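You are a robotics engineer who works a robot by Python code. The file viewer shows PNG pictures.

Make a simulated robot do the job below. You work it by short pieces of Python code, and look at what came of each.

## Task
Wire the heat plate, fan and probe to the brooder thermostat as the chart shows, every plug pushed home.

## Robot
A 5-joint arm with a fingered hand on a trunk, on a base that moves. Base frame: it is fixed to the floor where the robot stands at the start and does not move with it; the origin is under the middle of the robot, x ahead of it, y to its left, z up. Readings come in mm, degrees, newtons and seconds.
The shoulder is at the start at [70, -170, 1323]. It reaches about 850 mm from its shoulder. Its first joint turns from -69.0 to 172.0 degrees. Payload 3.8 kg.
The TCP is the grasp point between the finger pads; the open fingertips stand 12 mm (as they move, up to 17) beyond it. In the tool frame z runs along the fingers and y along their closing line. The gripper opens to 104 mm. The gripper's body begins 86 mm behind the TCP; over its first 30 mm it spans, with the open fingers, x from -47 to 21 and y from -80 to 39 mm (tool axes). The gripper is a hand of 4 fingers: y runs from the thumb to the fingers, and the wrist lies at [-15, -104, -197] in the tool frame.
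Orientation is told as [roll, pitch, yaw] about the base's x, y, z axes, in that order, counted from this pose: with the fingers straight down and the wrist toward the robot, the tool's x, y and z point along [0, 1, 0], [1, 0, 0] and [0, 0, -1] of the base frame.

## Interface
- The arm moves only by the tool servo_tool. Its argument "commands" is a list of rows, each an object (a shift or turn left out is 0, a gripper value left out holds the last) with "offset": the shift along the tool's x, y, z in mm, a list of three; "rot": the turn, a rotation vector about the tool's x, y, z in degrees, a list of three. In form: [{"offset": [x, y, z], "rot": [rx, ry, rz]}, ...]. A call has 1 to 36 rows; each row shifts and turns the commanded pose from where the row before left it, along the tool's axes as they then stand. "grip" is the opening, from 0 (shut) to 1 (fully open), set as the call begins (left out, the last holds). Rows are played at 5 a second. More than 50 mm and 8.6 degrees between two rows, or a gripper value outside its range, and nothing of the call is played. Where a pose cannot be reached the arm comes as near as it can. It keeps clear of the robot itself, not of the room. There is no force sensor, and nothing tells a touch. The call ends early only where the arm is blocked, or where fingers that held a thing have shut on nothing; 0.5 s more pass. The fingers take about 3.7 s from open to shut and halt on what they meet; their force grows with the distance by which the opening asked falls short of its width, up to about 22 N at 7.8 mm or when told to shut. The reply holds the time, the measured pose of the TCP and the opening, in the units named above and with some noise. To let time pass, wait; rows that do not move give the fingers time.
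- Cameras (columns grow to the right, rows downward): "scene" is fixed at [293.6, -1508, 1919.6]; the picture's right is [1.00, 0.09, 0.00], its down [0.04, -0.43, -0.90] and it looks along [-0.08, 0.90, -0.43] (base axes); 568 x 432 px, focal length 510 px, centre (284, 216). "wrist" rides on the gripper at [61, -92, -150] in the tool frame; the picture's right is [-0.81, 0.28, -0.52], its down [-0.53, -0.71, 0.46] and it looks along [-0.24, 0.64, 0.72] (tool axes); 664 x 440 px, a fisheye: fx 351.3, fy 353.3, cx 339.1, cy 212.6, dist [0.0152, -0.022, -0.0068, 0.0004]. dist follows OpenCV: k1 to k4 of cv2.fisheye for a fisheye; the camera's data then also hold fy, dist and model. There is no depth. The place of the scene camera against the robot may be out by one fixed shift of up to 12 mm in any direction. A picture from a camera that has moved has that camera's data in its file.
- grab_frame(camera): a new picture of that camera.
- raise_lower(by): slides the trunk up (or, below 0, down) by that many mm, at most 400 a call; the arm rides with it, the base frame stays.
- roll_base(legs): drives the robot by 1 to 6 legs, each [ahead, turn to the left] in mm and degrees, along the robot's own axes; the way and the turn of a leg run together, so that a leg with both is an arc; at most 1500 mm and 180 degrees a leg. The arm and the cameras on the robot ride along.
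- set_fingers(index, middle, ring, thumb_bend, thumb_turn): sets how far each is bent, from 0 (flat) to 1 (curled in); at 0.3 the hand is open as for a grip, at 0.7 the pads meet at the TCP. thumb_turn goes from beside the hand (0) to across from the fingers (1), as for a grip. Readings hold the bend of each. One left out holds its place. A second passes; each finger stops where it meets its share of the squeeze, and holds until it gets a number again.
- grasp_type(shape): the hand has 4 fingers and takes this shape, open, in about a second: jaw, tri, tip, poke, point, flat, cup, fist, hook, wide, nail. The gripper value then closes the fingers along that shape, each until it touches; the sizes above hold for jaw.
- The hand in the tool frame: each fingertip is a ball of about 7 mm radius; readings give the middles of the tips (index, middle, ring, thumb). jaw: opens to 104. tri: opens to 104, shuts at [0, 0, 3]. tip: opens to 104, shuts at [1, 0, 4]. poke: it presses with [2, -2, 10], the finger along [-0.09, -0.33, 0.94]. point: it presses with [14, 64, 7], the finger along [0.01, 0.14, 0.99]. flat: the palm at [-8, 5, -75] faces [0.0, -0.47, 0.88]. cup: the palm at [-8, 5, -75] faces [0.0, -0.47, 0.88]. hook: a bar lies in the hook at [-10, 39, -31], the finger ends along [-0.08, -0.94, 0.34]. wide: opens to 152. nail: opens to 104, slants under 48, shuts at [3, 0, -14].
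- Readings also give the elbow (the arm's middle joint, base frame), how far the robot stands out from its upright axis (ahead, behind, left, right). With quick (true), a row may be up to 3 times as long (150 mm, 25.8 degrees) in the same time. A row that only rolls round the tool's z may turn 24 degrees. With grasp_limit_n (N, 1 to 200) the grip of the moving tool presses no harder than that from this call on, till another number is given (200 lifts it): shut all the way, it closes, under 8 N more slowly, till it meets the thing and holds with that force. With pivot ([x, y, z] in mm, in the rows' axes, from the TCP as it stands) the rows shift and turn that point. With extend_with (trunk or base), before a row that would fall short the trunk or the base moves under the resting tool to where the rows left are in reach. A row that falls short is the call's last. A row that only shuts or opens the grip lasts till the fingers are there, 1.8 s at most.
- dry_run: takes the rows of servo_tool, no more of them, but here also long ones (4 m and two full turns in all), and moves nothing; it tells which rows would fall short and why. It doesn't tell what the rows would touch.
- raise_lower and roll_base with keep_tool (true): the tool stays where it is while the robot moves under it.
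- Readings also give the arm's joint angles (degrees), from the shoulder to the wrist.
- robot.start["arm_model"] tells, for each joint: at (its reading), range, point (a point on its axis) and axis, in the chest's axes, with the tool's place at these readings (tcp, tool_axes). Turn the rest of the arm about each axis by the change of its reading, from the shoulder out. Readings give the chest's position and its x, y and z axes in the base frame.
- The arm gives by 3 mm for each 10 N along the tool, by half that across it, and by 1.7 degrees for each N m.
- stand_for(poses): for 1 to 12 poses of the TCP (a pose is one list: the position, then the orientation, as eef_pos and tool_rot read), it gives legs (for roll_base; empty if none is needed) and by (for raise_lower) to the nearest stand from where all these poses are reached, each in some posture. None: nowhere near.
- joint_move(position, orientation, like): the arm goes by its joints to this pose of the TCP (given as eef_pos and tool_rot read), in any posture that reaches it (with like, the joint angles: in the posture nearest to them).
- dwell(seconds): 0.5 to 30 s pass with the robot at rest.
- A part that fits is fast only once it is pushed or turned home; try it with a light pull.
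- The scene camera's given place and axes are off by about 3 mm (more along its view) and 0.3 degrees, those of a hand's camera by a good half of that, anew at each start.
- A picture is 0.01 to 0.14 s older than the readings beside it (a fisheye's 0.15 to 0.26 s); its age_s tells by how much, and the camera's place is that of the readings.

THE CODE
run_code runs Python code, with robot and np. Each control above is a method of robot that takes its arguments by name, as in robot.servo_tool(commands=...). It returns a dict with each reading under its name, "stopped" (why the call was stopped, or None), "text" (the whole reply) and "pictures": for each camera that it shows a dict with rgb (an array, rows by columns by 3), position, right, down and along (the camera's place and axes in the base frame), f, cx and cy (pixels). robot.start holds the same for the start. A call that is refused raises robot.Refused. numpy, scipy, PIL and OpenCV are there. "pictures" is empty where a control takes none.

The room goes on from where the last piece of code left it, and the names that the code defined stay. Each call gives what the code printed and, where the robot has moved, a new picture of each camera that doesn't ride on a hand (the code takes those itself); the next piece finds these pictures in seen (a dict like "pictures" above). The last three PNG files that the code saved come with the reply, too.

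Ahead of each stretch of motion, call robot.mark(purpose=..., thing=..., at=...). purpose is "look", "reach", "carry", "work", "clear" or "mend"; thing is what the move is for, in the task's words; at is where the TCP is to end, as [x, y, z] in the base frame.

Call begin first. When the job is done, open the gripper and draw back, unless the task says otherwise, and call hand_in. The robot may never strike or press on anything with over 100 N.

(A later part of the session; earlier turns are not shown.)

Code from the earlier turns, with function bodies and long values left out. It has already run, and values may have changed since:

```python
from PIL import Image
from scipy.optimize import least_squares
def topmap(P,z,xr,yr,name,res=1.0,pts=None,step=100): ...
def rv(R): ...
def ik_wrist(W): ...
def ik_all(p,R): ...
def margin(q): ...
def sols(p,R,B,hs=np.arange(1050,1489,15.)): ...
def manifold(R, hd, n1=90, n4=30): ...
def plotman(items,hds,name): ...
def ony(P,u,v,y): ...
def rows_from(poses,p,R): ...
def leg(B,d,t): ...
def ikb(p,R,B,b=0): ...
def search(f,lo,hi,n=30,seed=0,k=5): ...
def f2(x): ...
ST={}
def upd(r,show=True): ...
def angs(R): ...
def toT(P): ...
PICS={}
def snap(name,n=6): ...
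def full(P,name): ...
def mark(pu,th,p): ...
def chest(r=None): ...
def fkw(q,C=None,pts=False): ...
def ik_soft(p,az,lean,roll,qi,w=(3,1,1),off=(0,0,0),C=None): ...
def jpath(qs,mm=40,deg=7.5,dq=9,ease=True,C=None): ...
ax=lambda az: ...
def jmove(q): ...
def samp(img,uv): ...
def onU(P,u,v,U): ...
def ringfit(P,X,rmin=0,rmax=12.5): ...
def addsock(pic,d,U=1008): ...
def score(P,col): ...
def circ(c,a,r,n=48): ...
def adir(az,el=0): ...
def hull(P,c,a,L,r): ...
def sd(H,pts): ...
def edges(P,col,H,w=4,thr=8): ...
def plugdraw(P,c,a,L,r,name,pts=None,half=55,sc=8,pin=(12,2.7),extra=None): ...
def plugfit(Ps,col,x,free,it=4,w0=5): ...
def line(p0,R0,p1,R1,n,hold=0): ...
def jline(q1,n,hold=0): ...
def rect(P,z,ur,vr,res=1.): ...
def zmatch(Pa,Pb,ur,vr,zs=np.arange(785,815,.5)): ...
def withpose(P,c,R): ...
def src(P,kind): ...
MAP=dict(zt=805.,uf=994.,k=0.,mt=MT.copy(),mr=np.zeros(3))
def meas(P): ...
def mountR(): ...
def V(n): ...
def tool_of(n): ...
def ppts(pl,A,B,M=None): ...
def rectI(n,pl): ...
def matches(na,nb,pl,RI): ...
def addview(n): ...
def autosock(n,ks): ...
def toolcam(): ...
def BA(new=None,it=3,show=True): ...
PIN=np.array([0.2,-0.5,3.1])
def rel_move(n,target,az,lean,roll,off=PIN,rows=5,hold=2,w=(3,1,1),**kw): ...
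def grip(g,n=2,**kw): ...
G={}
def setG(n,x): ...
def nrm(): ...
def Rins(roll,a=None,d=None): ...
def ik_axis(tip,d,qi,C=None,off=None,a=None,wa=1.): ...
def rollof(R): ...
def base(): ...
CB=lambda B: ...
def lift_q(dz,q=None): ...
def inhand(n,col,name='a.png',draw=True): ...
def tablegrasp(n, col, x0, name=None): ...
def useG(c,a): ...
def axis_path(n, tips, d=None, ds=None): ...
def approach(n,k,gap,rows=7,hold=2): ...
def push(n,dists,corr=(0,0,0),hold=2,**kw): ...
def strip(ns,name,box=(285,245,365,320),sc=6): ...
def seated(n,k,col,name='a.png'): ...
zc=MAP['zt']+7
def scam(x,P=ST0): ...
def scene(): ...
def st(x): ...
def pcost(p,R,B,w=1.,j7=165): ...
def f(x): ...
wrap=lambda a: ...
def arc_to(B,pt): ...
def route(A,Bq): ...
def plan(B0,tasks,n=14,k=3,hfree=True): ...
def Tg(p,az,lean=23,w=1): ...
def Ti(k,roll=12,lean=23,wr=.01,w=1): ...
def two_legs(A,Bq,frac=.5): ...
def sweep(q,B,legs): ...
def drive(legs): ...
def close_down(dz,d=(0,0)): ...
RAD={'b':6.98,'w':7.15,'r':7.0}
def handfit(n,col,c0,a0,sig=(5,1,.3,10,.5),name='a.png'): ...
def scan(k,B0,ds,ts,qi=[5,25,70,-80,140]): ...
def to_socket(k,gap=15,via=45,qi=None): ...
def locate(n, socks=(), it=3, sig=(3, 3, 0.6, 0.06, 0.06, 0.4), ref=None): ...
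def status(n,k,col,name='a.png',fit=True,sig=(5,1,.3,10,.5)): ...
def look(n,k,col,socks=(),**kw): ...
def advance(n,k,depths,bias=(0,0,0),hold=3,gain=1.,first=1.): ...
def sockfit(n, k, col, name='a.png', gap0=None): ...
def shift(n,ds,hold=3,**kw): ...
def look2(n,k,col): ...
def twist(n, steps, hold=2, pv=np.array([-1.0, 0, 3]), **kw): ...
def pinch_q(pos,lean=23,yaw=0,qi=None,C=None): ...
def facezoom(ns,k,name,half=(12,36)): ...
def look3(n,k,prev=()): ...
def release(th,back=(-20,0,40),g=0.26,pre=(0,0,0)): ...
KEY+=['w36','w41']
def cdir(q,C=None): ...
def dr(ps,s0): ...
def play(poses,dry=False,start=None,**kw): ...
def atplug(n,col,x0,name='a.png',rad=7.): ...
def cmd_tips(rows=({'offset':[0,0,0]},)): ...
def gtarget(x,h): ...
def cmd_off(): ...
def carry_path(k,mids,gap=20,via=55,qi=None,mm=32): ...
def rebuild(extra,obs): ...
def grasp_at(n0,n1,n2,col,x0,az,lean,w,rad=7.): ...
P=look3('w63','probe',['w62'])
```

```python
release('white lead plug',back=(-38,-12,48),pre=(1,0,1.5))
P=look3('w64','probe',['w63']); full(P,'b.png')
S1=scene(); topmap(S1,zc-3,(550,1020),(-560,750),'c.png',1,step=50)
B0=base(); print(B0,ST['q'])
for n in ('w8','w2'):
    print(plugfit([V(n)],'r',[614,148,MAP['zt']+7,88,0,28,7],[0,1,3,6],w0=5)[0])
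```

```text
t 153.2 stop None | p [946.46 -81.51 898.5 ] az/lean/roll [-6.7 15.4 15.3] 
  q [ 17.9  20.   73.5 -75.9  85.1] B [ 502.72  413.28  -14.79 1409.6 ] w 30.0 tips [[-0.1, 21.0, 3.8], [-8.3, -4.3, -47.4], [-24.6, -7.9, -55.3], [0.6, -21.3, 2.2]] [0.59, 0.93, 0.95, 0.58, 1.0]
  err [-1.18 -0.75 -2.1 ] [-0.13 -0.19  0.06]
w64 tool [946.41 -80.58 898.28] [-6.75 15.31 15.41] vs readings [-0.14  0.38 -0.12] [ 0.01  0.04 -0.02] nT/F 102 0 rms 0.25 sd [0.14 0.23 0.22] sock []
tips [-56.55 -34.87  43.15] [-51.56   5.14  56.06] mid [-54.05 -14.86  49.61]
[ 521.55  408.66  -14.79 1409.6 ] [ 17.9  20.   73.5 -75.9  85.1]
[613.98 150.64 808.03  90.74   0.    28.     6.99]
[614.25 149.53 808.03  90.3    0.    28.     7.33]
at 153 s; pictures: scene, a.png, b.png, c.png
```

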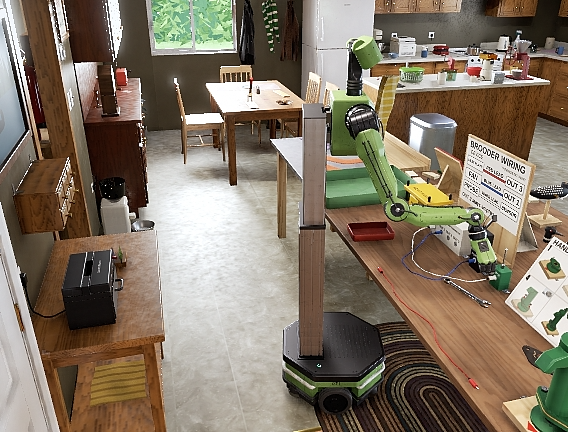

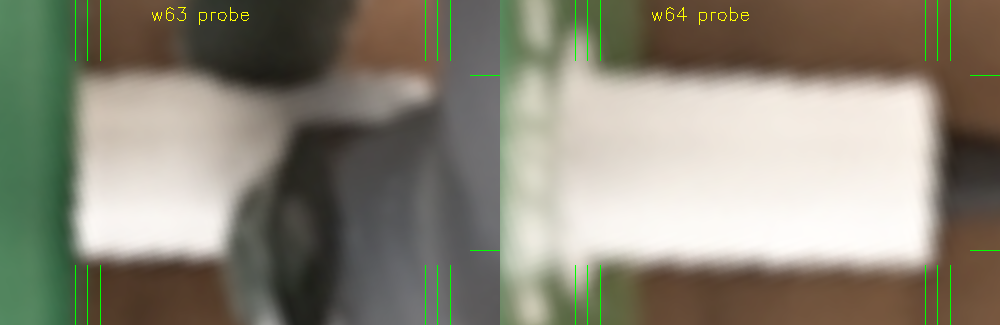

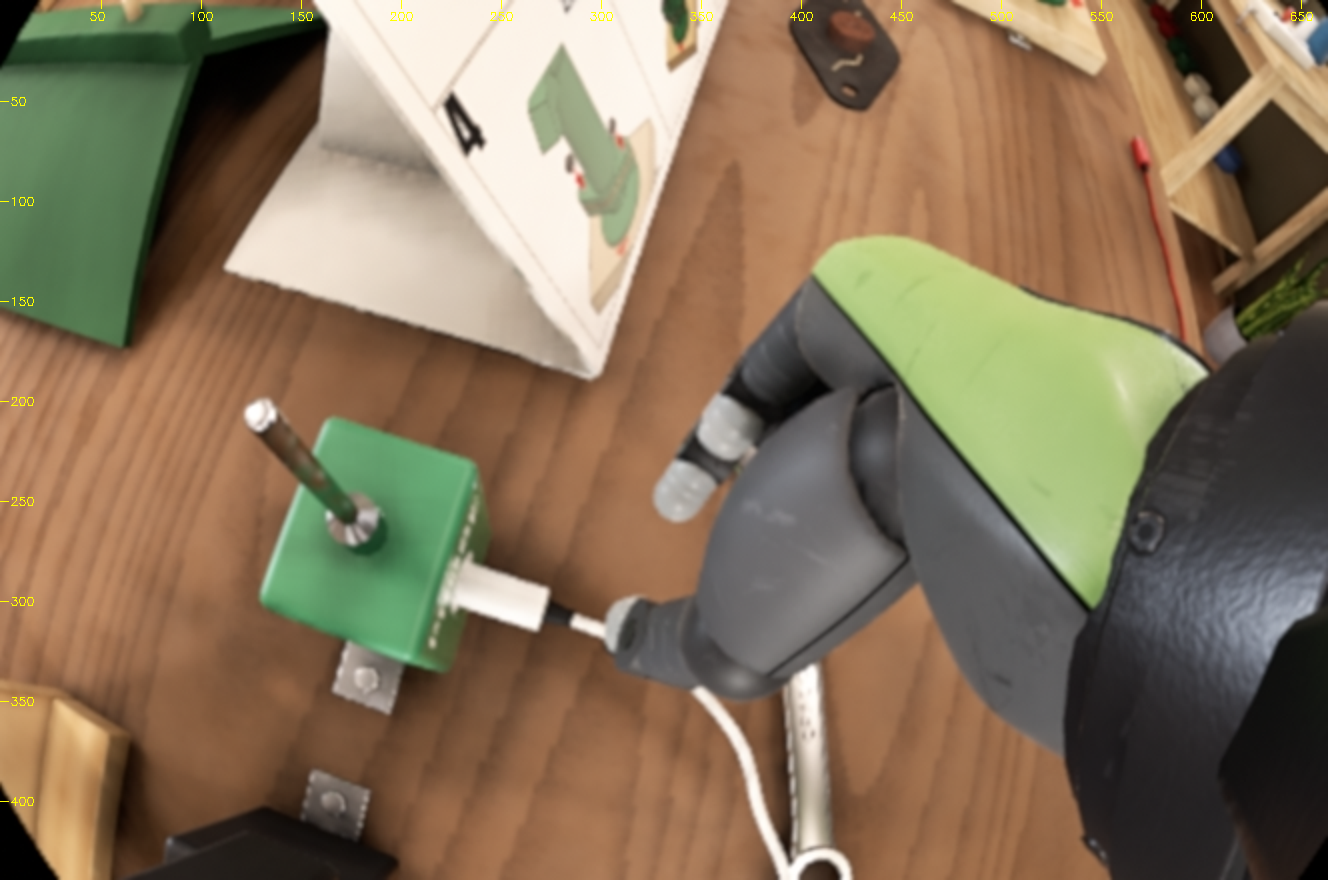

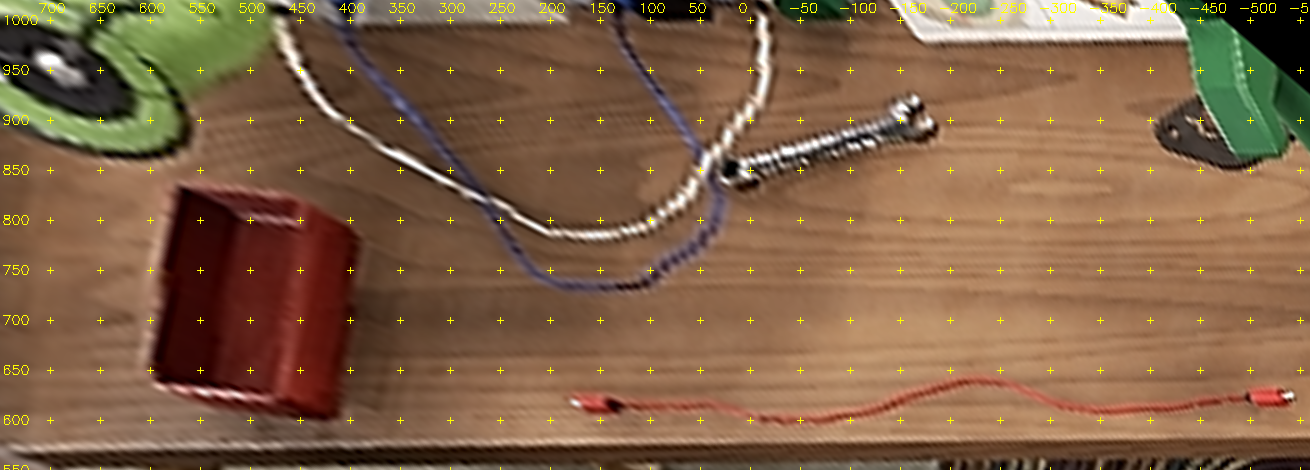

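```python
KEY.append('w64')
def pcost(p,R,B,w=1.,j7=166):
    q,e=ikb(p,R,B)
    if q is None: return 1e4+np.linalg.norm(np.array(p)-[B[0],B[1],B[3]])
    r=lambda x:max(0,x)**2
    return w*e*e+.03*r(55-q[2])+.1*r(q[2]-125)+.3*r(abs(q[3])-104)+1*r((q[4]+90)%360-90-j7)+.1*r(-55-q[0])+.2*r(6-q[1])+.05*r(q[1]-58)+.02*r(B[0]-530)+.1*r(B[3]-1470)
out=plan(B0,[Tg((614,146),90,23),Ti('hp',20,wr=.005),Tg((630,40),-103,20)],n=24,k=0); seen_=[]
for c,Ss in out:
    if any(abs(c-s)<.15 for s in seen_): continue
    seen_.append(c); print('cost %.1f'%c); prev=B0
    for t,S in zip([Tg((614,146),90,23),Ti('hp',20),Tg((630,40),-103,20)],Ss): q,e=ikb(*t['poses'][0][:2],S); print('  ',S.round(),q.round(),'e %.1f'%e,np.round(route(prev,S)[1]).tolist()); prev=S
    if len(seen_)>4: break
```

```text
cost 9.5
   [ 250.  367.   30. 1419.] [-46.  38.  88.  -1.  75.] e 0.1 [[-141.0, 25.0], [-141.0, 20.0]]
   [ 385.  515.   58. 1419.] [  2.  26.  79. -86. 157.] e 0.2 [[101.0, 21.0], [101.0, 7.0]]
   [ 531.  630.  -20. 1419.] [ 11.  28.  50. -93. 166.] e -0.0 [[189.0, -40.0], [0.0, -38.0]]
cost 9.7
   [ 211.  367.   33. 1418.] [-44.  41.  85.  -0.  80.] e 0.1 [[-161.0, 21.0], [-162.0, 27.0]]
   [ 374.  543.   54. 1418.] [  4.  25.  77. -85. 153.] e -1.1 [[121.0, 18.0], [120.0, 3.0]]
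   [ 530.  631.  -20. 1418.] [ 11.  28.  50. -94. 166.] e 0.0 [[186.0, -50.0], [0.0, -24.0]]
cost 9.9
   [ 177.  369.   36. 1419.] [-43.  43.  81.   2.  84.] e 0.1 [[-178.0, 17.0], [-180.0, 33.0]]
   [ 338.  542.   54. 1419.] [ 10.  26.  68. -81. 150.] e -0.8 [[119.0, 14.0], [118.0, 4.0]]
   [ 531.  630.  -20. 1419.] [ 11.  28.  50. -93. 166.] e 0.0 [[112.0, -21.0], [115.0, -52.0]]
cost 10.2
   [ 143.  333.   40. 1419.] [-40.  42.  80.  -2.  87.] e 0.0 [[-200.0, 25.0], [-201.0, 30.0]]
   [ 331.  547.   53. 1419.] [ 11.  26.  67. -80. 149.] e -0.7 [[143.0, 11.0], [143.0, 2.0]]
   [ 531.  630.  -20. 1419.] [ 11.  28.  50. -93. 166.] e 0.0 [[115.0, -24.0], [117.0, -49.0]]
cost 10.9
   [  85.  295.   47. 1419.] [-37.  44.  75.  -3.  93.] e 0.1 [[-236.0, 28.0], [-237.0, 33.0]]
   [ 294.  544.   53. 1419.] [ 18.  27.  55. -75. 145.] e -1.0 [[163.0, 3.0], [163.0, 3.0]]
   [ 531.  631.  -20. 1419.] [ 11.  28.  50. -93. 166.] e -0.0 [[134.0, -29.0], [136.0, -44.0]]
at 153 s; pictures: none, as the robot has not moved
```

```python
xr=np.array([614,150.6,MAP['zt']+7,90.6,0,28,7]); G['pin']=10
for L in ((-280,42),(-280,45),(-280,48)):
    A=leg(B0,*L); C=CB(leg(A,-8,0)); q=ik_soft(gtarget(xr,7),89,23,1,[-46,38,88,-1,75],C=C,w=(3,.7,1.5),off=PIN); print(L,A,q,angs(fkw(q,C)[1]))
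L=(-280,45); A=leg(B0,*L); C=CB(leg(A,-8,0))
qa=ik_soft(gtarget(xr,100),89,23,1,[-46,38,88,-1,75],C=C,w=(3,1,1),off=PIN); print(qa,angs(fkw(qa,C)[1])); sweep(qa,B0,[L])
qm=(ST['q']+qa)/2; qm=ik_soft(fkw(qm)[0]*[1,1,0]+[0,0,895],*angs(fkw(qm)[1]),qm,w=(1,1,1))
Q,ps=jpath([ST['q'],qm,qa],mm=40,dq=10,deg=8); print([p.round().tolist() for p,R in ps]); play(ps,dry=True)
```

```text
(-280, 42) [ 249.39  379.07   27.21 1409.6 ] [-45.13  39.3   91.01  -4.47  73.85] [88.77 20.99 -0.52]
(-280, 45) [ 251.16  372.07   30.21 1409.6 ] [-47.34  40.43  89.62  -1.26  79.59] [89.15 24.04  1.97]
(-280, 48) [ 253.17  365.16   33.21 1409.6 ] [-49.49  41.33  88.82   0.62  84.66] [89.57 26.09  4.78]
[-65.    72.48 100.56   4.55 122.87] [90.81 34.43 23.07]
hand sweep [[639.0, 40.0, 902.0], [638.0, 95.0, 902.0], [623.0, 147.0, 902.0]] end [ 251.2  372.1   30.2 1409.6]
[[934.0, -93.0, 894.0], [906.0, -116.0, 887.0], [877.0, -138.0, 883.0], [846.0, -159.0, 882.0], [814.0, -176.0, 884.0], [779.0, -186.0, 889.0], [750.0, -182.0, 894.0], [726.0, -166.0, 897.0], [706.0, -142.0, 897.0], [687.0, -114.0, 897.0], [668.0, -84.0, 898.0], [647.0, -54.0, 899.0], [625.0, -24.0, 903.0], [613.0, -10.0, 905.0]]
tilt used -0.9
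14 would fall short: row 10, 13 (row 10: the arm can't take that pose from this posture; short by 25.0 mm and 5.0 degrees; no clear posture reaches the last pose from here; with extend_with the robot looks for a place from which the rows are in reach)
fingertips at the last pose, as now bent (base frame): [[599.0, 189.0, 894.0], [578.0, 159.0, 939.0], [566.0, 144.0, 936.0], [564.0, 203.0, 912.0]]
at 153 s; pictures: scene
```

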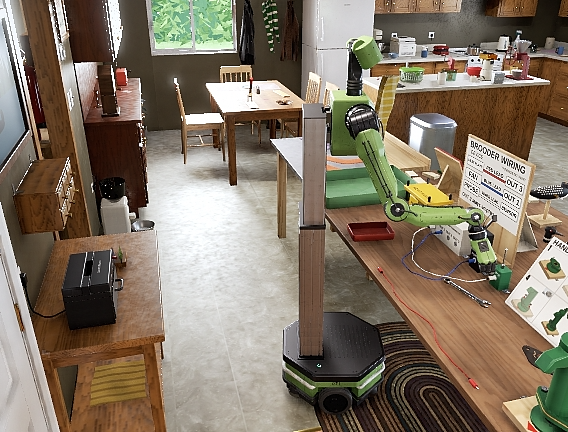

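```python
def ik_near(pos,qr,C=None,wq=.7):
    Rr=fkw(qr,C)[1]
    def f(q): p,R=fkw(q,C); return np.r_[(p+R@PIN-pos)*3,rv(R@Rr.T),(q-qr)*wq]
    return least_squares(f,qr).x
L=(-280,44); A=leg(B0,*L); C=CB(A+[-14,-9,0,0])
qg=ik_soft(gtarget(xr,7),89,23,1,[-46,38,88,-1,75],C=C,w=(3,.7,1.5),off=PIN); print(qg,angs(fkw(qg,C)[1]))
qa=ik_near(gtarget(xr,85),qg,C); print(qa,angs(fkw(qa,C)[1])); sweep(qa,B0,[L])
qm=(ST['q']+qa)/2; pm=fkw(qm); qm=ik_near((pm[0]+pm[1]@PIN)*[1,1,0]+[-10,40,885],qm)
Q,ps=jpath([ST['q'],qm,qa],mm=38,dq=9,deg=8); print([p.round().tolist() for p,R in ps]); play(ps,dry=True)
```

```text
[-45.54  39.6   90.55  -3.85  76.71] [88.93 22.44  0.51]
[-57.87  62.25  99.19   4.8   93.25] [102.77  28.26   5.92]
hand sweep [[651.0, 42.0, 887.0], [648.0, 99.0, 887.0], [630.0, 153.0, 887.0]] end [ 250.5  374.4   29.2 1409.6]
[[932.0, -90.0, 894.0], [899.0, -108.0, 889.0], [865.0, -123.0, 889.0], [831.0, -129.0, 892.0], [799.0, -125.0, 894.0], [766.0, -116.0, 890.0], [731.0, -108.0, 882.0], [702.0, -93.0, 877.0], [678.0, -73.0, 877.0], [657.0, -49.0, 879.0], [638.0, -24.0, 886.0], [629.0, -11.0, 890.0]]
tilt used -0.9
12 would fall short: row 10 (row 10: the arm can't take that pose from this posture; short by 12.0 mm and 2.0 degrees; no clear posture reaches the last pose from here; with extend_with the robot looks for a place from which the rows are in reach)
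fingertips at the last pose, as now bent (base frame): [[617.0, 196.0, 885.0], [591.0, 169.0, 929.0], [584.0, 152.0, 927.0], [576.0, 204.0, 891.0]]
at 153 s; pictures: scene
```

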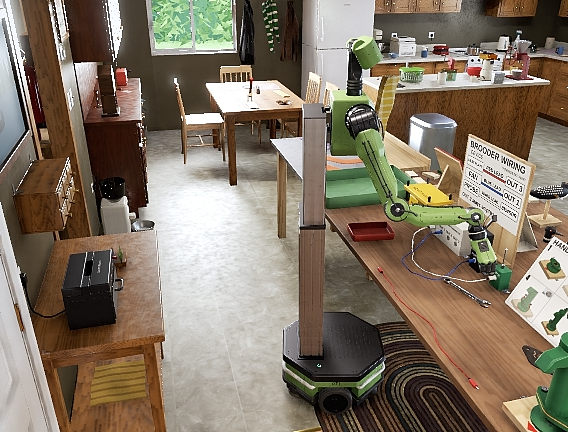

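```python
qa=ik_near(gtarget(xr,48)+[0,8,0],qg,C,wq=.4); print(qa,angs(fkw(qa,C)[1])); sweep(qa,B0,[L])
qm=(ST['q']+qa)/2; pm=fkw(qm); qm=ik_near((pm[0]+pm[1]@PIN)*[1,1,0]+[-10,40,880],qm)
Q,ps=jpath([ST['q'],qm,qa],mm=36,dq=8,deg=8); print([p.round().tolist() for p,R in ps])
assert min(p[2] for p,R in ps)>843
mark('reach','red lead plug',gtarget(xr,10))
if play(ps,grip=.24):
    drive([L]); upd(robot.dwell(seconds=.7)); x=atplug('w65','r',xr); full(PICS['w65'],'b.png'); print(cmd_off())
```

```text
[-51.45  48.66  99.24  -6.42  84.83] [92.48 23.97  3.04]
hand sweep [[654.0, 49.0, 852.0], [649.0, 107.0, 852.0], [629.0, 161.0, 852.0]] end [ 250.5  374.4   29.2 1409.6]
[[931.0, -88.0, 895.0], [897.0, -99.0, 893.0], [865.0, -102.0, 895.0], [836.0, -98.0, 897.0], [807.0, -87.0, 895.0], [774.0, -76.0, 885.0], [742.0, -68.0, 872.0], [711.0, -56.0, 863.0], [686.0, -41.0, 858.0], [665.0, -26.0, 855.0], [644.0, -12.0, 854.0], [634.0, -5.0, 855.0]]
tilt used -0.6
t 156.0 stop None | p [630.79  -0.98 859.7 ] az/lean/roll [49.  24.8  3.2] 
  q [-52.7  50.  100.4  -6.4  86.3] B [ 502.91  413.21  -14.8  1409.6 ] w 27.1 tips [[-0.4, 19.4, 4.0], [-8.9, -4.4, -47.7], [-24.6, -7.9, -55.3], [0.3, -20.8, 3.2]] [0.6, 0.93, 0.95, 0.59, 1.0]
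  err [-3.21  4.1   5.  ] [0.92 0.35 0.48]
None base [ 249.56  374.79   28.85 1411.5 ] tilt [-0.79 -0.45]
t 158.9 stop None | p [610.98 152.62 859.2 ] az/lean/roll [92.5 24.7  3.3] 
  q [-52.7  49.9 100.5  -6.6  86.3] B [ 233.06  364.06   28.73 1410.3 ] w 27.1 tips [[-0.4, 19.4, 4.0], [-8.9, -4.4, -47.7], [-24.6, -7.9, -55.3], [0.3, -20.8, 3.2]] [0.6, 0.93, 0.95, 0.59, 1.0]
w65 tool [610.73 151.88 859.97] [92.46 24.82  3.19] vs readings [-0.62 -0.69  0.55] [ 0.07 -0.11 -0.04] nT/F 444 69 rms 0.28 sd [0.07 0.1  0.13] sock []
plug [438.47 134.41 808.03  92.53   0.    28.   169.22] tips rel [[  11.15 -192.02   47.07]
 [  11.5  -151.94   50.33]]
[ 5.34  2.   -6.56]
at 159 s; pictures: scene, a.png, b.png
```

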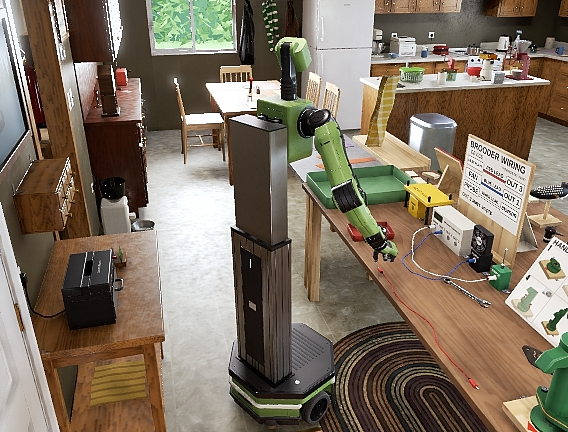

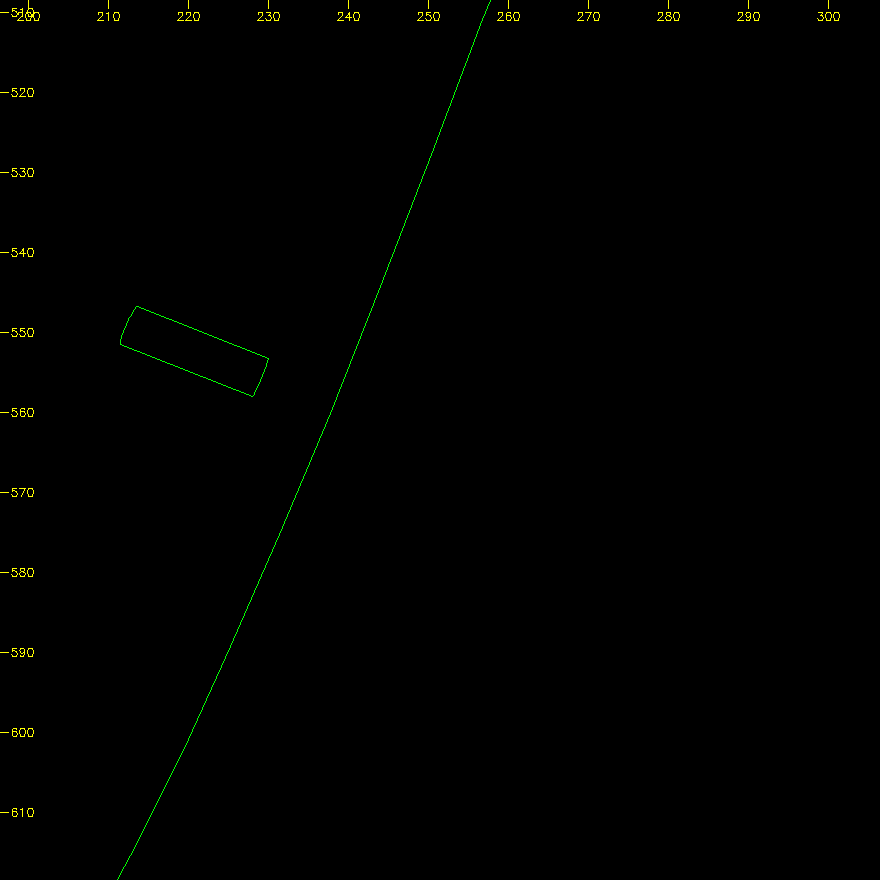

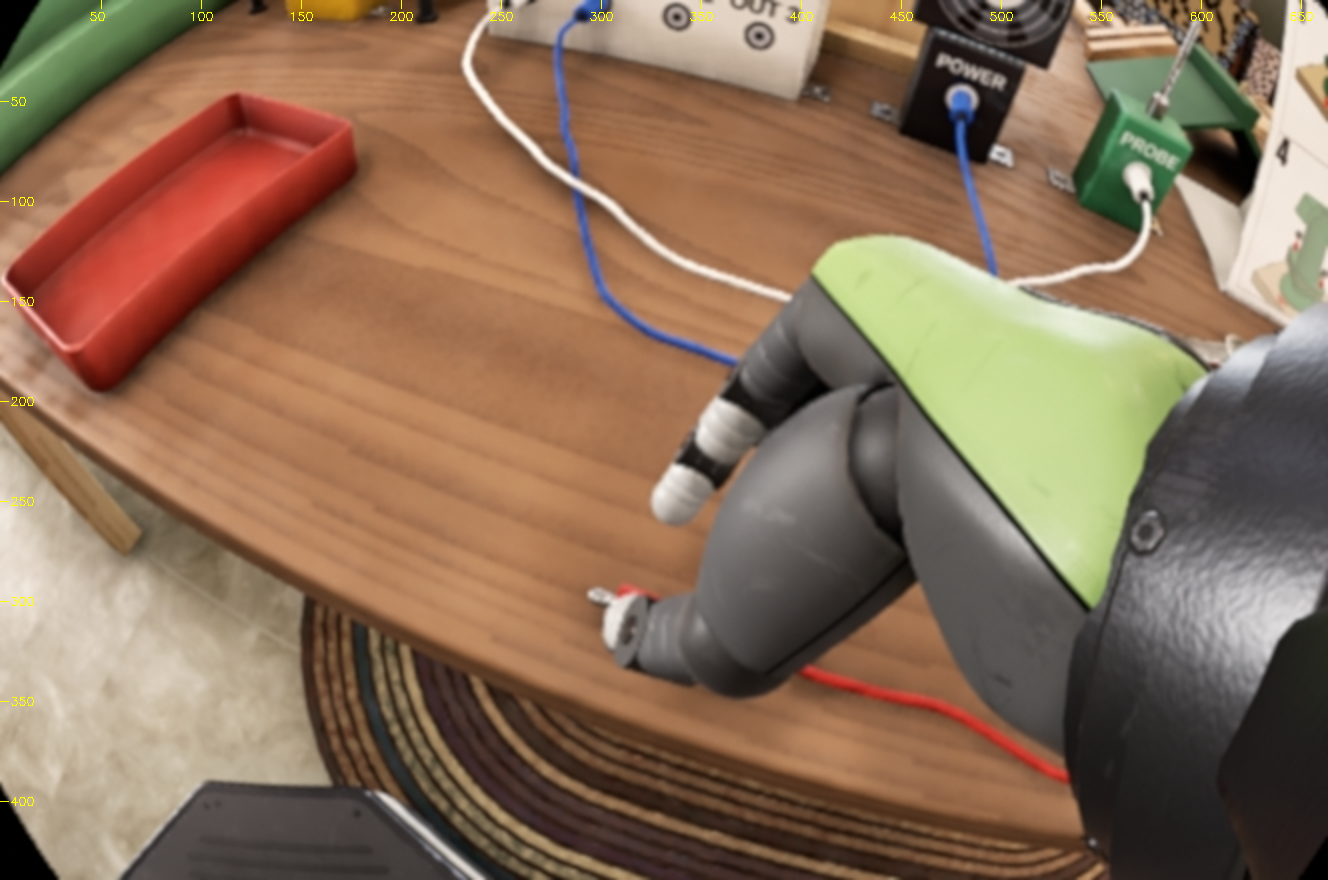

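```python
rel_move('w65',gtarget(xr,16),89.5,23,1,rows=5,hold=4,w=(3,.7,1.5))
x=atplug('w66','r',xr); print(cmd_off())
```

```text
delta [  4.04  -8.23 -40.25] q [-46.44  40.62  92.5   -5.55  76.69] [89.31 21.96  0.15]
t 160.9 stop None | p [613.23 146.95 818.9 ] az/lean/roll [89.5 21.9  0. ] 
  q [-46.3  40.   92.7  -5.8  75.9] B [ 232.08  362.49   28.74 1410.4 ] w 27.1 tips [[-0.4, 19.4, 4.0], [-8.9, -4.4, -47.7], [-24.6, -7.9, -55.3], [0.3, -20.8, 3.2]] [0.6, 0.93, 0.95, 0.59, 1.0]
  err [-1.95  2.63 -0.89] [-0.06 -0.15  0.19]
w66 tool [613.87 147.23 818.41] [89.44 21.92 -0.02] vs readings [ 0.84  0.78 -0.12] [ 0.02 -0.   -0.04] nT/F 323 30 rms 0.32 sd [0.09 0.14 0.14] sock []
plug [613.04 150.42 808.03  90.63   0.    28.     5.97] tips rel [[ -2.47 -20.22   6.53]
 [ -1.29  19.97   7.52]]
[ 7.5   0.17 -5.82]
at 161 s; pictures: scene, a.png
```

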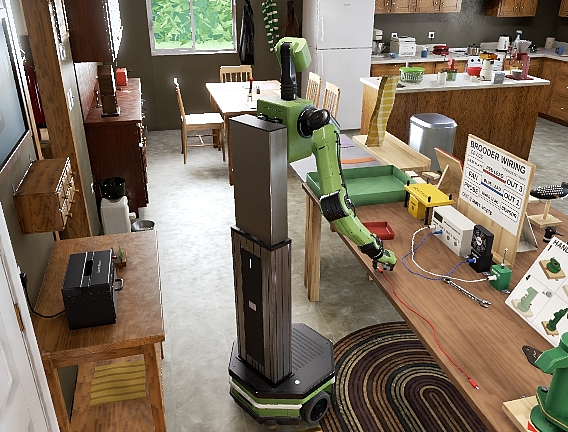

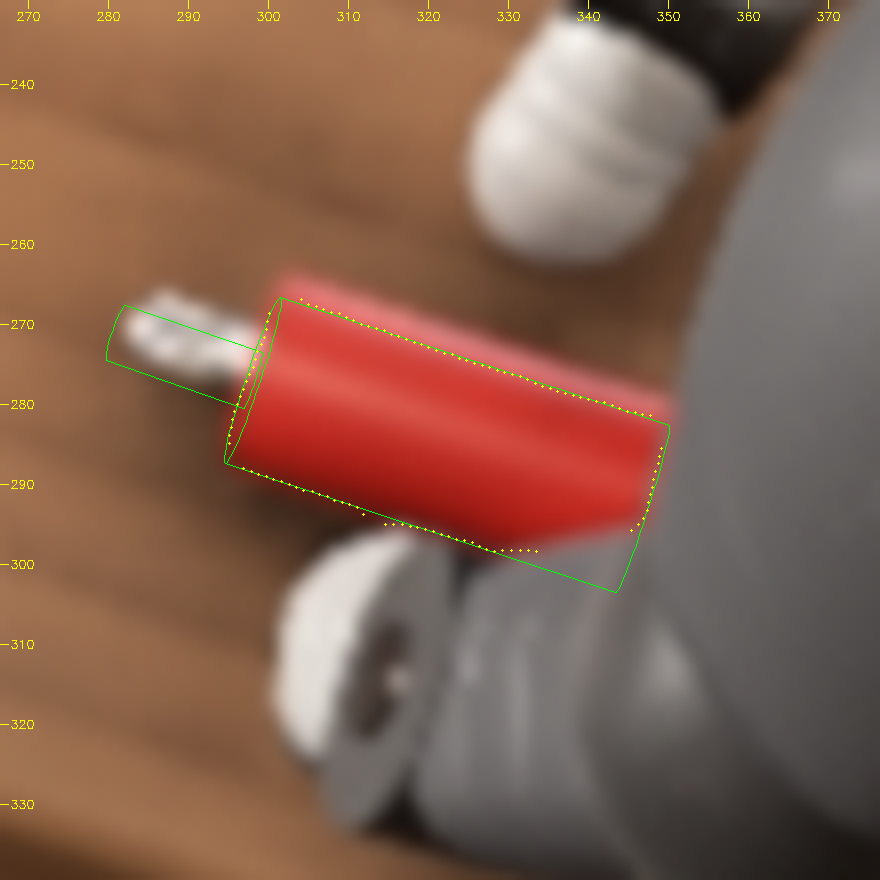

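```python
im=V('w66')['rgb']
for r in range(264,302): print(r,im[r,315],im[r,305])
```

```text
264 [130  89  63] [172 100  82]
265 [130  87  62] [198 109  99]
266 [136  86  64] [218 114 110]
267 [155  93  76] [224 108 105]
268 [188 110 100] [222  95  91]
269 [218 124 119] [218  81  75]
270 [228 122 119] [216  72  64]
271 [224 106 103] [215  69  59]
272 [216  87  82] [214  68  57]
273 [211  73  66] [214  70  60]
274 [210  67  58] [218  79  68]
275 [208  64  54] [223  90  78]
276 [208  65  54] [225  95  83]
277 [211  71  59] [224  94  82]
278 [213  77  66] [219  86  74]
279 [216  84  72] [213  74  63]
280 [216  85  74] [206  63  52]
281 [212  79  68] [201  55  45]
282 [206  70  60] [196  49  39]
283 [199  60  50] [191  44  34]
284 [193  51  41] [186  40  31]
285 [188  45  36] [178  36  27]
286 [182  40  31] [170  33  25]
287 [176  36  28] [161  30  22]
288 [169  33  25] [149  26  18]
289 [161  29  21] [135  26  17]
290 [152  26  19] [117  26  18]
291 [141  22  16] [98 31 21]
292 [128  21  14] [81 35 24]
293 [112  22  16] [68 37 26]
294 [100  33  27] [64 40 27]
295 [109  66  61] [64 42 29]
296 [141 117 112] [66 45 32]
297 [181 167 162] [67 45 32]
298 [205 195 191] [68 46 33]
299 [203 195 190] [74 54 42]
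300 [182 175 170] [100  80  69]
301 [156 149 144] [137 120 109]
at 161 s; pictures: none, as the robot has not moved
```

```python
def score(P,col):
    I=P['rgb'].astype(float)
    return {'b':I[...,2]-I[...,0],'r':I[...,0]-2.5*I[...,1]+1.5*I[...,2],'w':I[...,2]}[col]
x=atplug('w66','r',xr)
```

```text
w66 tool [613.87 147.21 818.41] [89.44 21.93 -0.02] vs readings [ 0.85  0.76 -0.12] [ 0.03 -0.   -0.03] nT/F 320 30 rms 0.33 sd [0.09 0.14 0.14] sock []
plug [614.05 150.43 808.03  90.62   0.    28.     6.82] tips rel [[ -2.5  -19.2    6.53]
 [ -1.32  20.98   7.52]]
at 161 s; pictures: a.png
```

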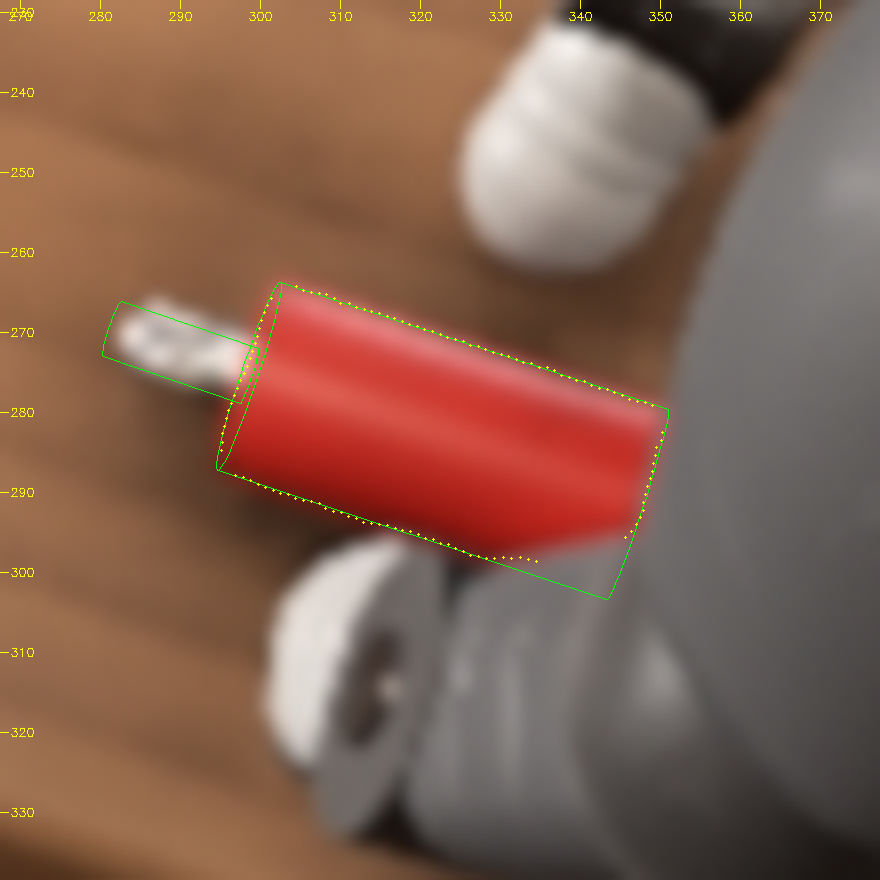

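```python
RAD['r']=6.9
xg=grasp_at('w66','w67','w68','r',x,x[3]-1,22.5,(3,.7,1.5)); print(cmd_off())
```

```text
delta [ 0.73 -3.62 -7.58] q [-45.29  38.91  91.13  -5.75  73.99] [89.4  20.72 -0.36]
t 162.7 stop None | p [614.86 144.05 813.3 ] az/lean/roll [89.3 20.8 -0.2] 
  q [-45.5  39.2  91.6  -6.   74.5] B [ 231.07  364.12   28.75 1411.3 ] w 25.2 tips [[-0.4, 19.4, 4.0], [-8.9, -4.4, -47.7], [-24.6, -7.9, -55.3], [0.2, -20.0, 3.3]] [0.6, 0.93, 0.95, 0.61, 1.0]
  err [1.38 1.86 1.87] [ 0.08  0.16 -0.1 ]
w67 tool [613.75 143.73 812.96] [89.31 20.84 -0.16] vs readings [-0.37 -0.28 -0.55] [ 0.01  0.08 -0.02] nT/F 312 25 rms 0.27 sd [0.09 0.14 0.14] sock []
plug [614.02 150.31 808.03  90.3    0.    28.     6.92] tips rel [[ -5.86 -19.13   1.11]
 [ -4.87  20.26   1.86]]
mid [-5.37  0.57  1.48]
[ 7.92 -2.02 -9.06]
at 163 s; pictures: scene, b.png
```

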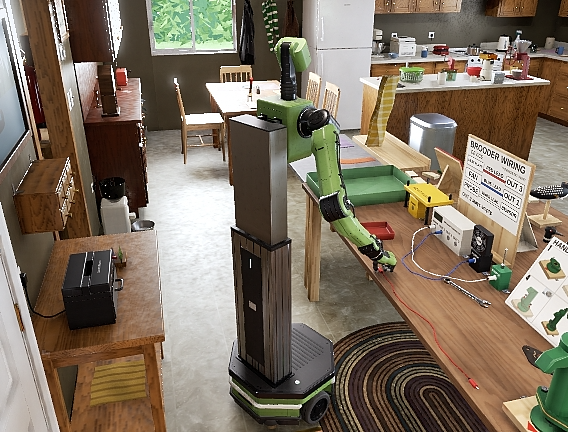

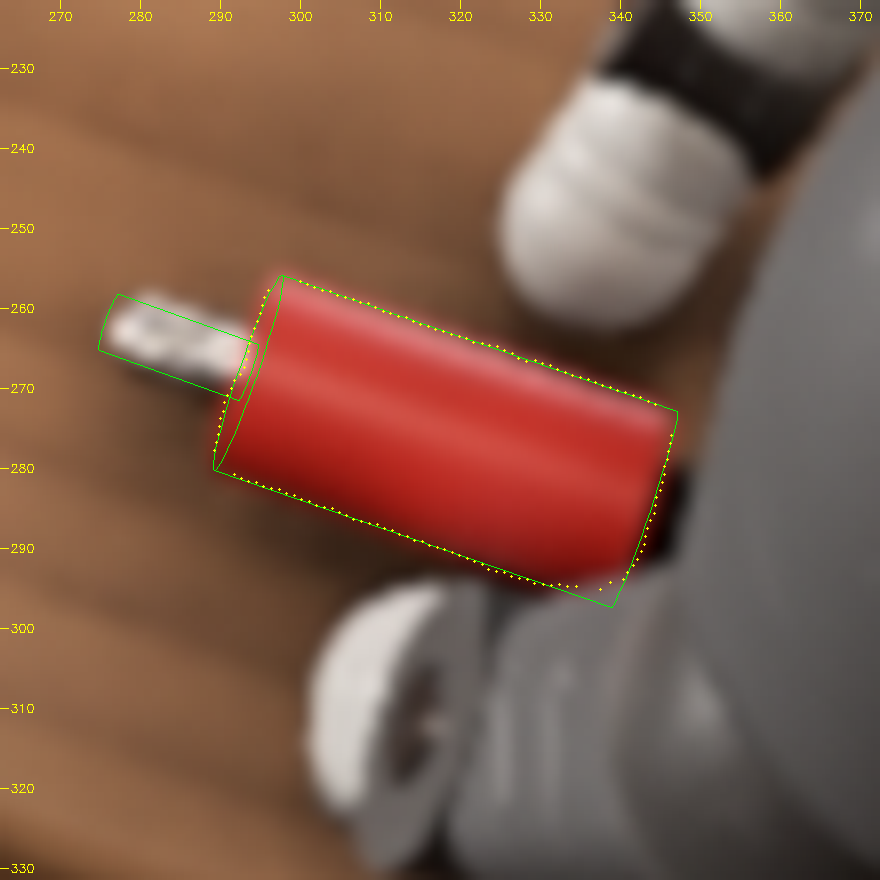

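```python
close_down(1.5); xg=atplug('w68','r',xg); tablegrasp('w68','r',xg); useG(G['c0'],G['a0']); print(G, cmd_off())
```

```text
t 164.2 stop None | p [613.14 143.38 813.3 ] az/lean/roll [89.3 20.9 -0.2] 
  q [-45.5  39.1  91.5  -6.   74.5] B [ 231.6   364.15   28.74 1410.8 ] w 7.3 tips [[2.1, 7.2, 2.4], [-9.2, -4.4, -49.9], [-24.8, -7.4, -58.4], [1.5, -14.2, 2.7]] [0.7, 0.95, 0.97, 0.66, 1.0]
  err [ 0.03 -1.32  0.32] [0.01 0.16 0.03]
w68 tool [612.76 143.66 813.25] [89.29 20.83 -0.14] vs readings [-0.07 -0.02  0.17] [-0.05  0.04  0.03] nT/F 310 25 rms 0.28 sd [0.1  0.14 0.14] sock []
plug [611.38 151.11 808.03  89.39   0.    28.     5.66] tips rel [[-4.63 -8.67  3.74]
 [-5.05 12.73  3.2 ]]
w68 shift/yaw/pitch [ 0.02  0.04 -0.   -0.11  0.    0.05] res 0.14 tip [27.38 -3.06 16.  ] yaw -0.4 lean 20.8
{'c': array([ 4.95, -2.9 ,  7.46]), 'a': array([ 0.93, -0.01,  0.36]), 'tip': array([27.38, -3.06, 16.  ]), 'c0': array([ 4.95, -2.9 ,  7.46]), 'a0': array([ 0.93, -0.01,  0.36]), 'pin': 10} [ 7.93 -1.76 -9.37]
at 164 s; pictures: scene, a.png
```

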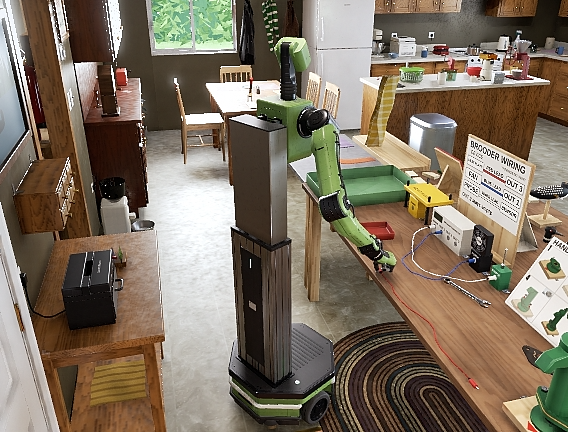

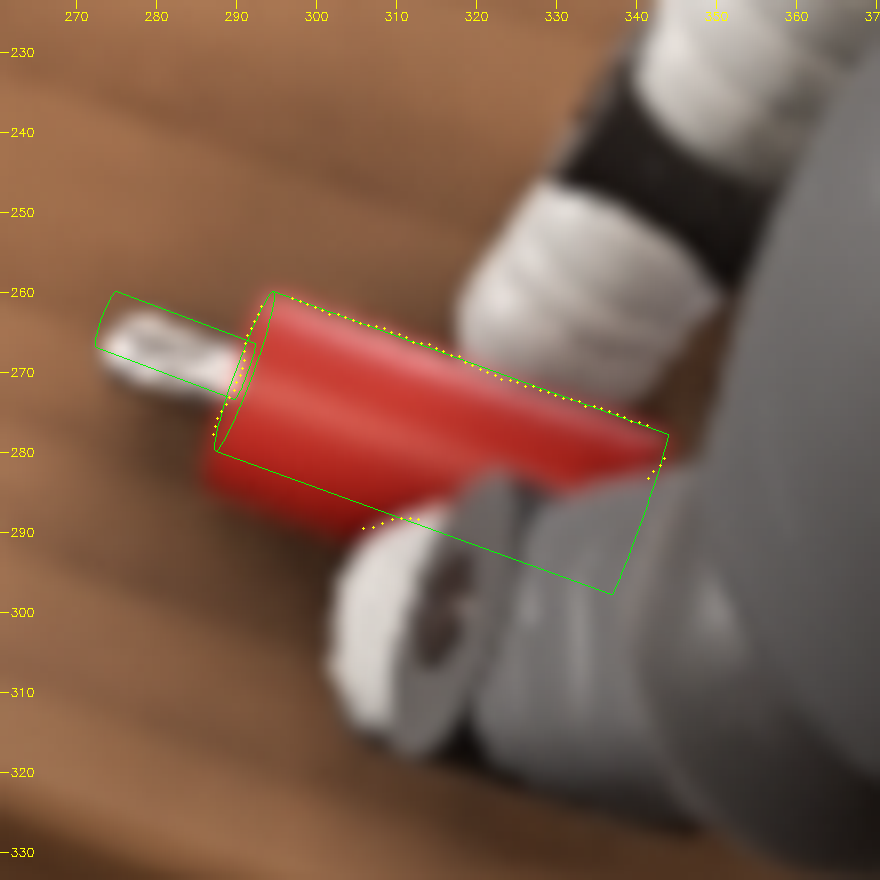

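```python
for n in PICS:
    s=PICS[n].get('st')
    if s is None or not n.startswith('w'): continue
    try:
        p,R=tool_of(n)
    except Exception as e:
        continue
    T=(p+s['tips']@R.T)[[0,3]]
    print(n,s['r']['t'],p.round(1),angs(R).round(0),'w',s['r']['gripper_width'],s['tips'][[0,3]].tolist(),'z',T[:,2].round(1))
```

```text
w0 0.0 [ 323.9 -379.1 1002.7] [71.  0.  0.] w 103.7 [[6.0, 57.9, 3.5], [0.1, -59.1, 1.8]] z [ 999.2 1000.9]
w2 8.8 [ 770.1  161.9 1088.7] [115.  -0.   0.] w 101.9 [[7.8, 58.7, 3.6], [0.5, -59.8, 2.1]] z [1084.9 1086.7]
w3c 14.8 [729.7 141.8 925.4] [85. 11. -1.] w 101.9 [[7.8, 58.7, 3.6], [0.5, -59.8, 2.1]] z [924.5 922.2]
w4 18.7 [733.  142.7 859.7] [85. 12. -0.] w 26.5 [[9.4, 19.8, 3.6], [-0.5, -22.4, 2.9]] z [858.3 856.7]
w5 23.6 [727.8 140.8 834.6] [85. 16. -3.] w 25.3 [[0.6, 18.6, 3.2], [-0.2, -19.9, 3.0]] z [832.8 830.6]
w7 27.5 [728.6 140.4 813.5] [86. 15. -2.] w 10.2 [[2.0, 10.1, 2.4], [-0.5, -10.8, 2.0]] z [812.1 811. ]
w8 32.0 [728.8 104.9 870.9] [-21.  13.  28.] w 9.9 [[2.0, 10.1, 2.4], [2.0, -10.2, 2.2]] z [864.5 874.3]
w9 34.6 [879.4 327.3 870.5] [-5. 13. 29.] w 9.9 [[2.0, 10.1, 2.4], [2.0, -10.2, 2.2]] z [864.  873.9]
w19 50.7 [933.9 314.3 895.3] [-2. 15. 24.] w 28.7 [[-0.4, 21.0, 4.6], [0.0, -21.5, 3.2]] z [882.6 901.1]
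w20 59.8 [668.5 316.4 910.8] [90. 23.  0.] w 24.8 [[-0.2, 19.0, 3.5], [0.0, -19.7, 3.1]] z [907.3 908.1]
w21 62.2 [663.6 308.1 812.4] [90. 23.  1.] w 24.8 [[-0.2, 19.0, 3.5], [0.0, -19.7, 3.1]] z [808.8 809.9]
w25 73.1 [949.2 395.6 848.3] [ 1. 23. 22.] w 7.3 [[1.2, 11.5, 4.7], [-0.1, -11.6, 2.8]] z [840.4 850.2]
w36 89.8 [972.1 333.2 875.4] [-2. 22. 12.] w 27.2 [[-0.8, 21.2, 4.6], [0.2, -21.8, 3.1]] z [866.7 877. ]
w41 100.1 [958.6 327.7 897.9] [-5. 25. 12.] w 27.3 [[0.2, 21.0, 4.4], [-0.1, -21.8, 2.0]] z [889.8 900.5]
w42 105.4 [ 732.6 -138.1  853.8] [-71.  25.  12.] w 27.3 [[0.2, 21.0, 4.4], [-0.1, -21.8, 2.0]] z [845.7 856.4]
w47 113.5 [ 687.  -212.8  812.3] [-104.   21.    1.] w 6.4 [[1.0, 11.0, 3.6], [-0.8, -11.5, 3.5]] z [809.1 809.1]
w48 118.8 [948.8  71.7 848.4] [-3. 20. 27.] w 6.3 [[2.2, 11.8, 5.7], [-0.8, -11.5, 3.5]] z [838.9 850.4]
w54 129.4 [949.7  36.2 896.2] [-6. 18. 24.] w 26.1 [[0.1, 21.0, 4.6], [0.0, -21.0, 2.6]] z [883.7 902.4]
w57 137.4 [ 683.4 -115.   812.1] [-100.   18.    0.] w 6.4 [[1.4, 10.2, 4.3], [0.0, -11.8, 2.7]] z [808.4 809.6]
w58 142.3 [947.4 -69.5 850.9] [-2. 17. 16.] w 6.7 [[2.0, 9.1, 4.2], [0.7, -12.3, 3.0]] z [845.1 851.6]
w59 143.8 [963.1 -68.3 848.3] [-1. 17. 17.] w 7.2 [[1.9, 10.3, 3.7], [1.1, -13.3, 2.8]] z [842.5 849.8]
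w60 145.8 [971.  -68.5 848.8] [-2. 17. 17.] w 6.2 [[0.7, 9.8, 3.9], [-0.1, -11.8, 3.2]] z [842.6 849.4]
w61 147.7 [979.3 -67.6 849.8] [-6. 15. 20.] w 5.5 [[0.7, 9.8, 3.9], [-2.5, -10.4, 2.4]] z [843.1 850.6]
w62 149.2 [987.7 -67.9 850.9] [-6. 15. 20.] w 5.4 [[1.7, 9.8, 4.3], [-6.2, -9.9, 1.3]] z [844.  851.7]
w63 150.7 [984.5 -68.5 851.5] [-5. 16. 19.] w 5.1 [[2.5, 7.9, 3.1], [-3.7, -11.6, 2.5]] z [846.7 852.2]
w64 153.2 [946.4 -80.6 898.3] [-7. 15. 15.] w 30.0 [[-0.1, 21.0, 3.8], [0.6, -21.3, 2.2]] z [889.1 902.1]
w65 158.9 [610.7 151.9 860. ] [92. 25.  3.] w 27.1 [[-0.4, 19.4, 4.0], [0.3, -20.8, 3.2]] z [855.1 858.4]
w66 160.9 [613.9 147.2 818.4] [89. 22. -0.] w 27.1 [[-0.4, 19.4, 4.0], [0.3, -20.8, 3.2]] z [814.6 815.6]
w67 162.7 [613.8 143.7 813. ] [89. 21. -0.] w 25.2 [[-0.4, 19.4, 4.0], [0.2, -20.0, 3.3]] z [809.1 809.9]
w68 164.2 [612.8 143.7 813.2] [89. 21. -0.] w 7.3 [[2.1, 7.2, 2.4], [1.5, -14.2, 2.7]] z [811.8 811.2]
at 164 s; pictures: none, as the robot has not moved
```

```python
snap('w68b')
box=(265,225,365,325); sc=5
ims=[]
for n in ['w7','w47','w57','w68b']:
    im=Image.fromarray((255*(PICS[n]['rgb']/255.)**.8).astype(np.uint8)).crop(box).resize((100*sc,100*sc),Image.BICUBIC); ims.append(np.array(im))
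Image.fromarray(np.vstack([np.hstack(ims[:2]),np.hstack(ims[2:])])).save('a.png')
print(PICS['w68b']['st']['tips'], PICS['w68b']['st']['r']['gripper_width'])
```

```text
[[  2.1   7.2   2.4]
 [ -9.2  -4.4 -49.9]
 [-24.8  -7.4 -58.4]
 [  1.5 -14.2   2.7]] 7.3
at 164 s; pictures: a.png
```

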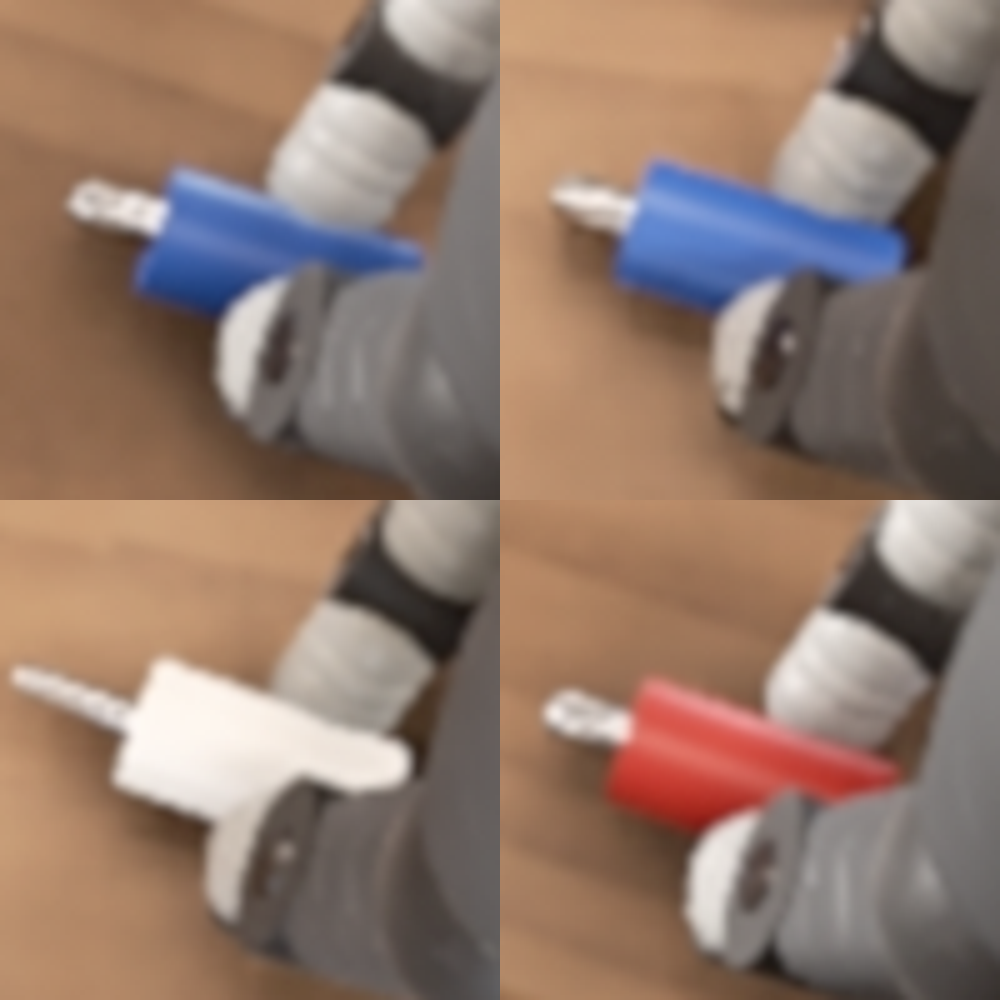

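```python
B0=base(); print(B0)
scan('hp',B0,[160,200,240,280],[10,16,22,28],qi=[2,26,79,-86,150])
```

```text
[ 249.69  374.85   28.74 1410.8 ]
160 10 [ 383.  464.   39. 1411.] [  1.   4.  90. -73. 143.] 0.0 47 [ 17.   8.  69. -72. 140.] 0.0 41 at A [763. 430. 855.]
160 16 [ 377.  470.   45. 1411.] [ -1.   9.  92. -77. 149.] 0.0 42 [ 15.  14.  71. -77. 144.] 0.0 35 at A [770. 367. 855.]
160 22 [ 372.  477.   51. 1411.] [ -3.  15.  94. -83. 155.] 0.0 36 [ 13.  19.  72. -81. 148.] 0.0 29 at A [770. 305. 855.]
160 28 [ 366.  482.   57. 1411.] [ -4.  20.  93. -89. 159.] 0.0 28 [ 11.  24.  71. -86. 151.] 0.0 21 at A [762. 242. 856.]
200 10 [ 416.  486.   39. 1411.] [ -6.   4.  97. -73. 144.] 0.0 48 [ 10.   9.  79. -75. 141.] 0.0 41 at A [727. 414. 854.]
200 16 [ 409.  494.   45. 1411.] [ -8.  10.  99. -77. 151.] 0.0 42 [  8.  14.  81. -80. 146.] 0.0 35 at A [733. 353. 855.]
200 22 [ 403.  502.   51. 1411.] [-10.  15. 100. -83. 157.] 0.0 36 [  6.  20.  81. -85. 150.] 0.0 28 at A [732. 292. 855.]
200 28 [ 395.  509.   57. 1411.] [-11.  20. 100. -90. 162.] 0.0 28 [  5.  25.  80. -90. 153.] 0.0 20 at A [724. 232. 855.]
240 10 [ 449.  508.   39. 1411.] [-13.   4. 103. -72. 144.] 0.0 48 [  3.   9.  88. -77. 142.] 0.0 40 at A [690. 397. 854.]
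240 16 [ 441.  518.   45. 1411.] [-15.  10. 105. -76. 152.] 0.0 43 [  1.  15.  89. -82. 148.] 0.0 34 at A [695. 339. 854.]
240 22 [ 433.  527.   51. 1411.] [-17.  15. 106. -81. 159.] 0.0 37 [ -1.  20.  89. -87. 152.] 0.0 27 at A [694. 280. 854.]
240 28 [ 424.  536.   57. 1411.] [-18.  20. 106. -89. 164.] 0.0 29 [ -2.  25.  87. -93. 156.] 0.0 18 at A [686. 222. 854.]
280 10 [ 482.  530.   39. 1411.] [-20.   4. 108. -70. 145.] 0.0 49 [ -4.   9.  95. -78. 143.] 0.0 40 at A [654. 381. 853.]
280 16 [ 473.  542.   45. 1411.] [-22.  10. 110. -73. 153.] 0.0 44 [ -6.  15.  96. -83. 149.] 0.0 34 at A [658. 325. 853.]
280 22 [ 464.  553.   51. 1411.] [-24.  16. 111. -78. 161.] 0.0 38 [ -7.  21.  96. -88. 154.] 0.0 26 at A [656. 268. 853.]
280 28 [ 453.  563.   57. 1411.] [-25.  21. 111. -86. 167.] 0.0 30 [ -9.  26.  94. -94. 158.] 0.0 17 at A [648. 212. 854.]
at 164 s; pictures: none, as the robot has not moved
```

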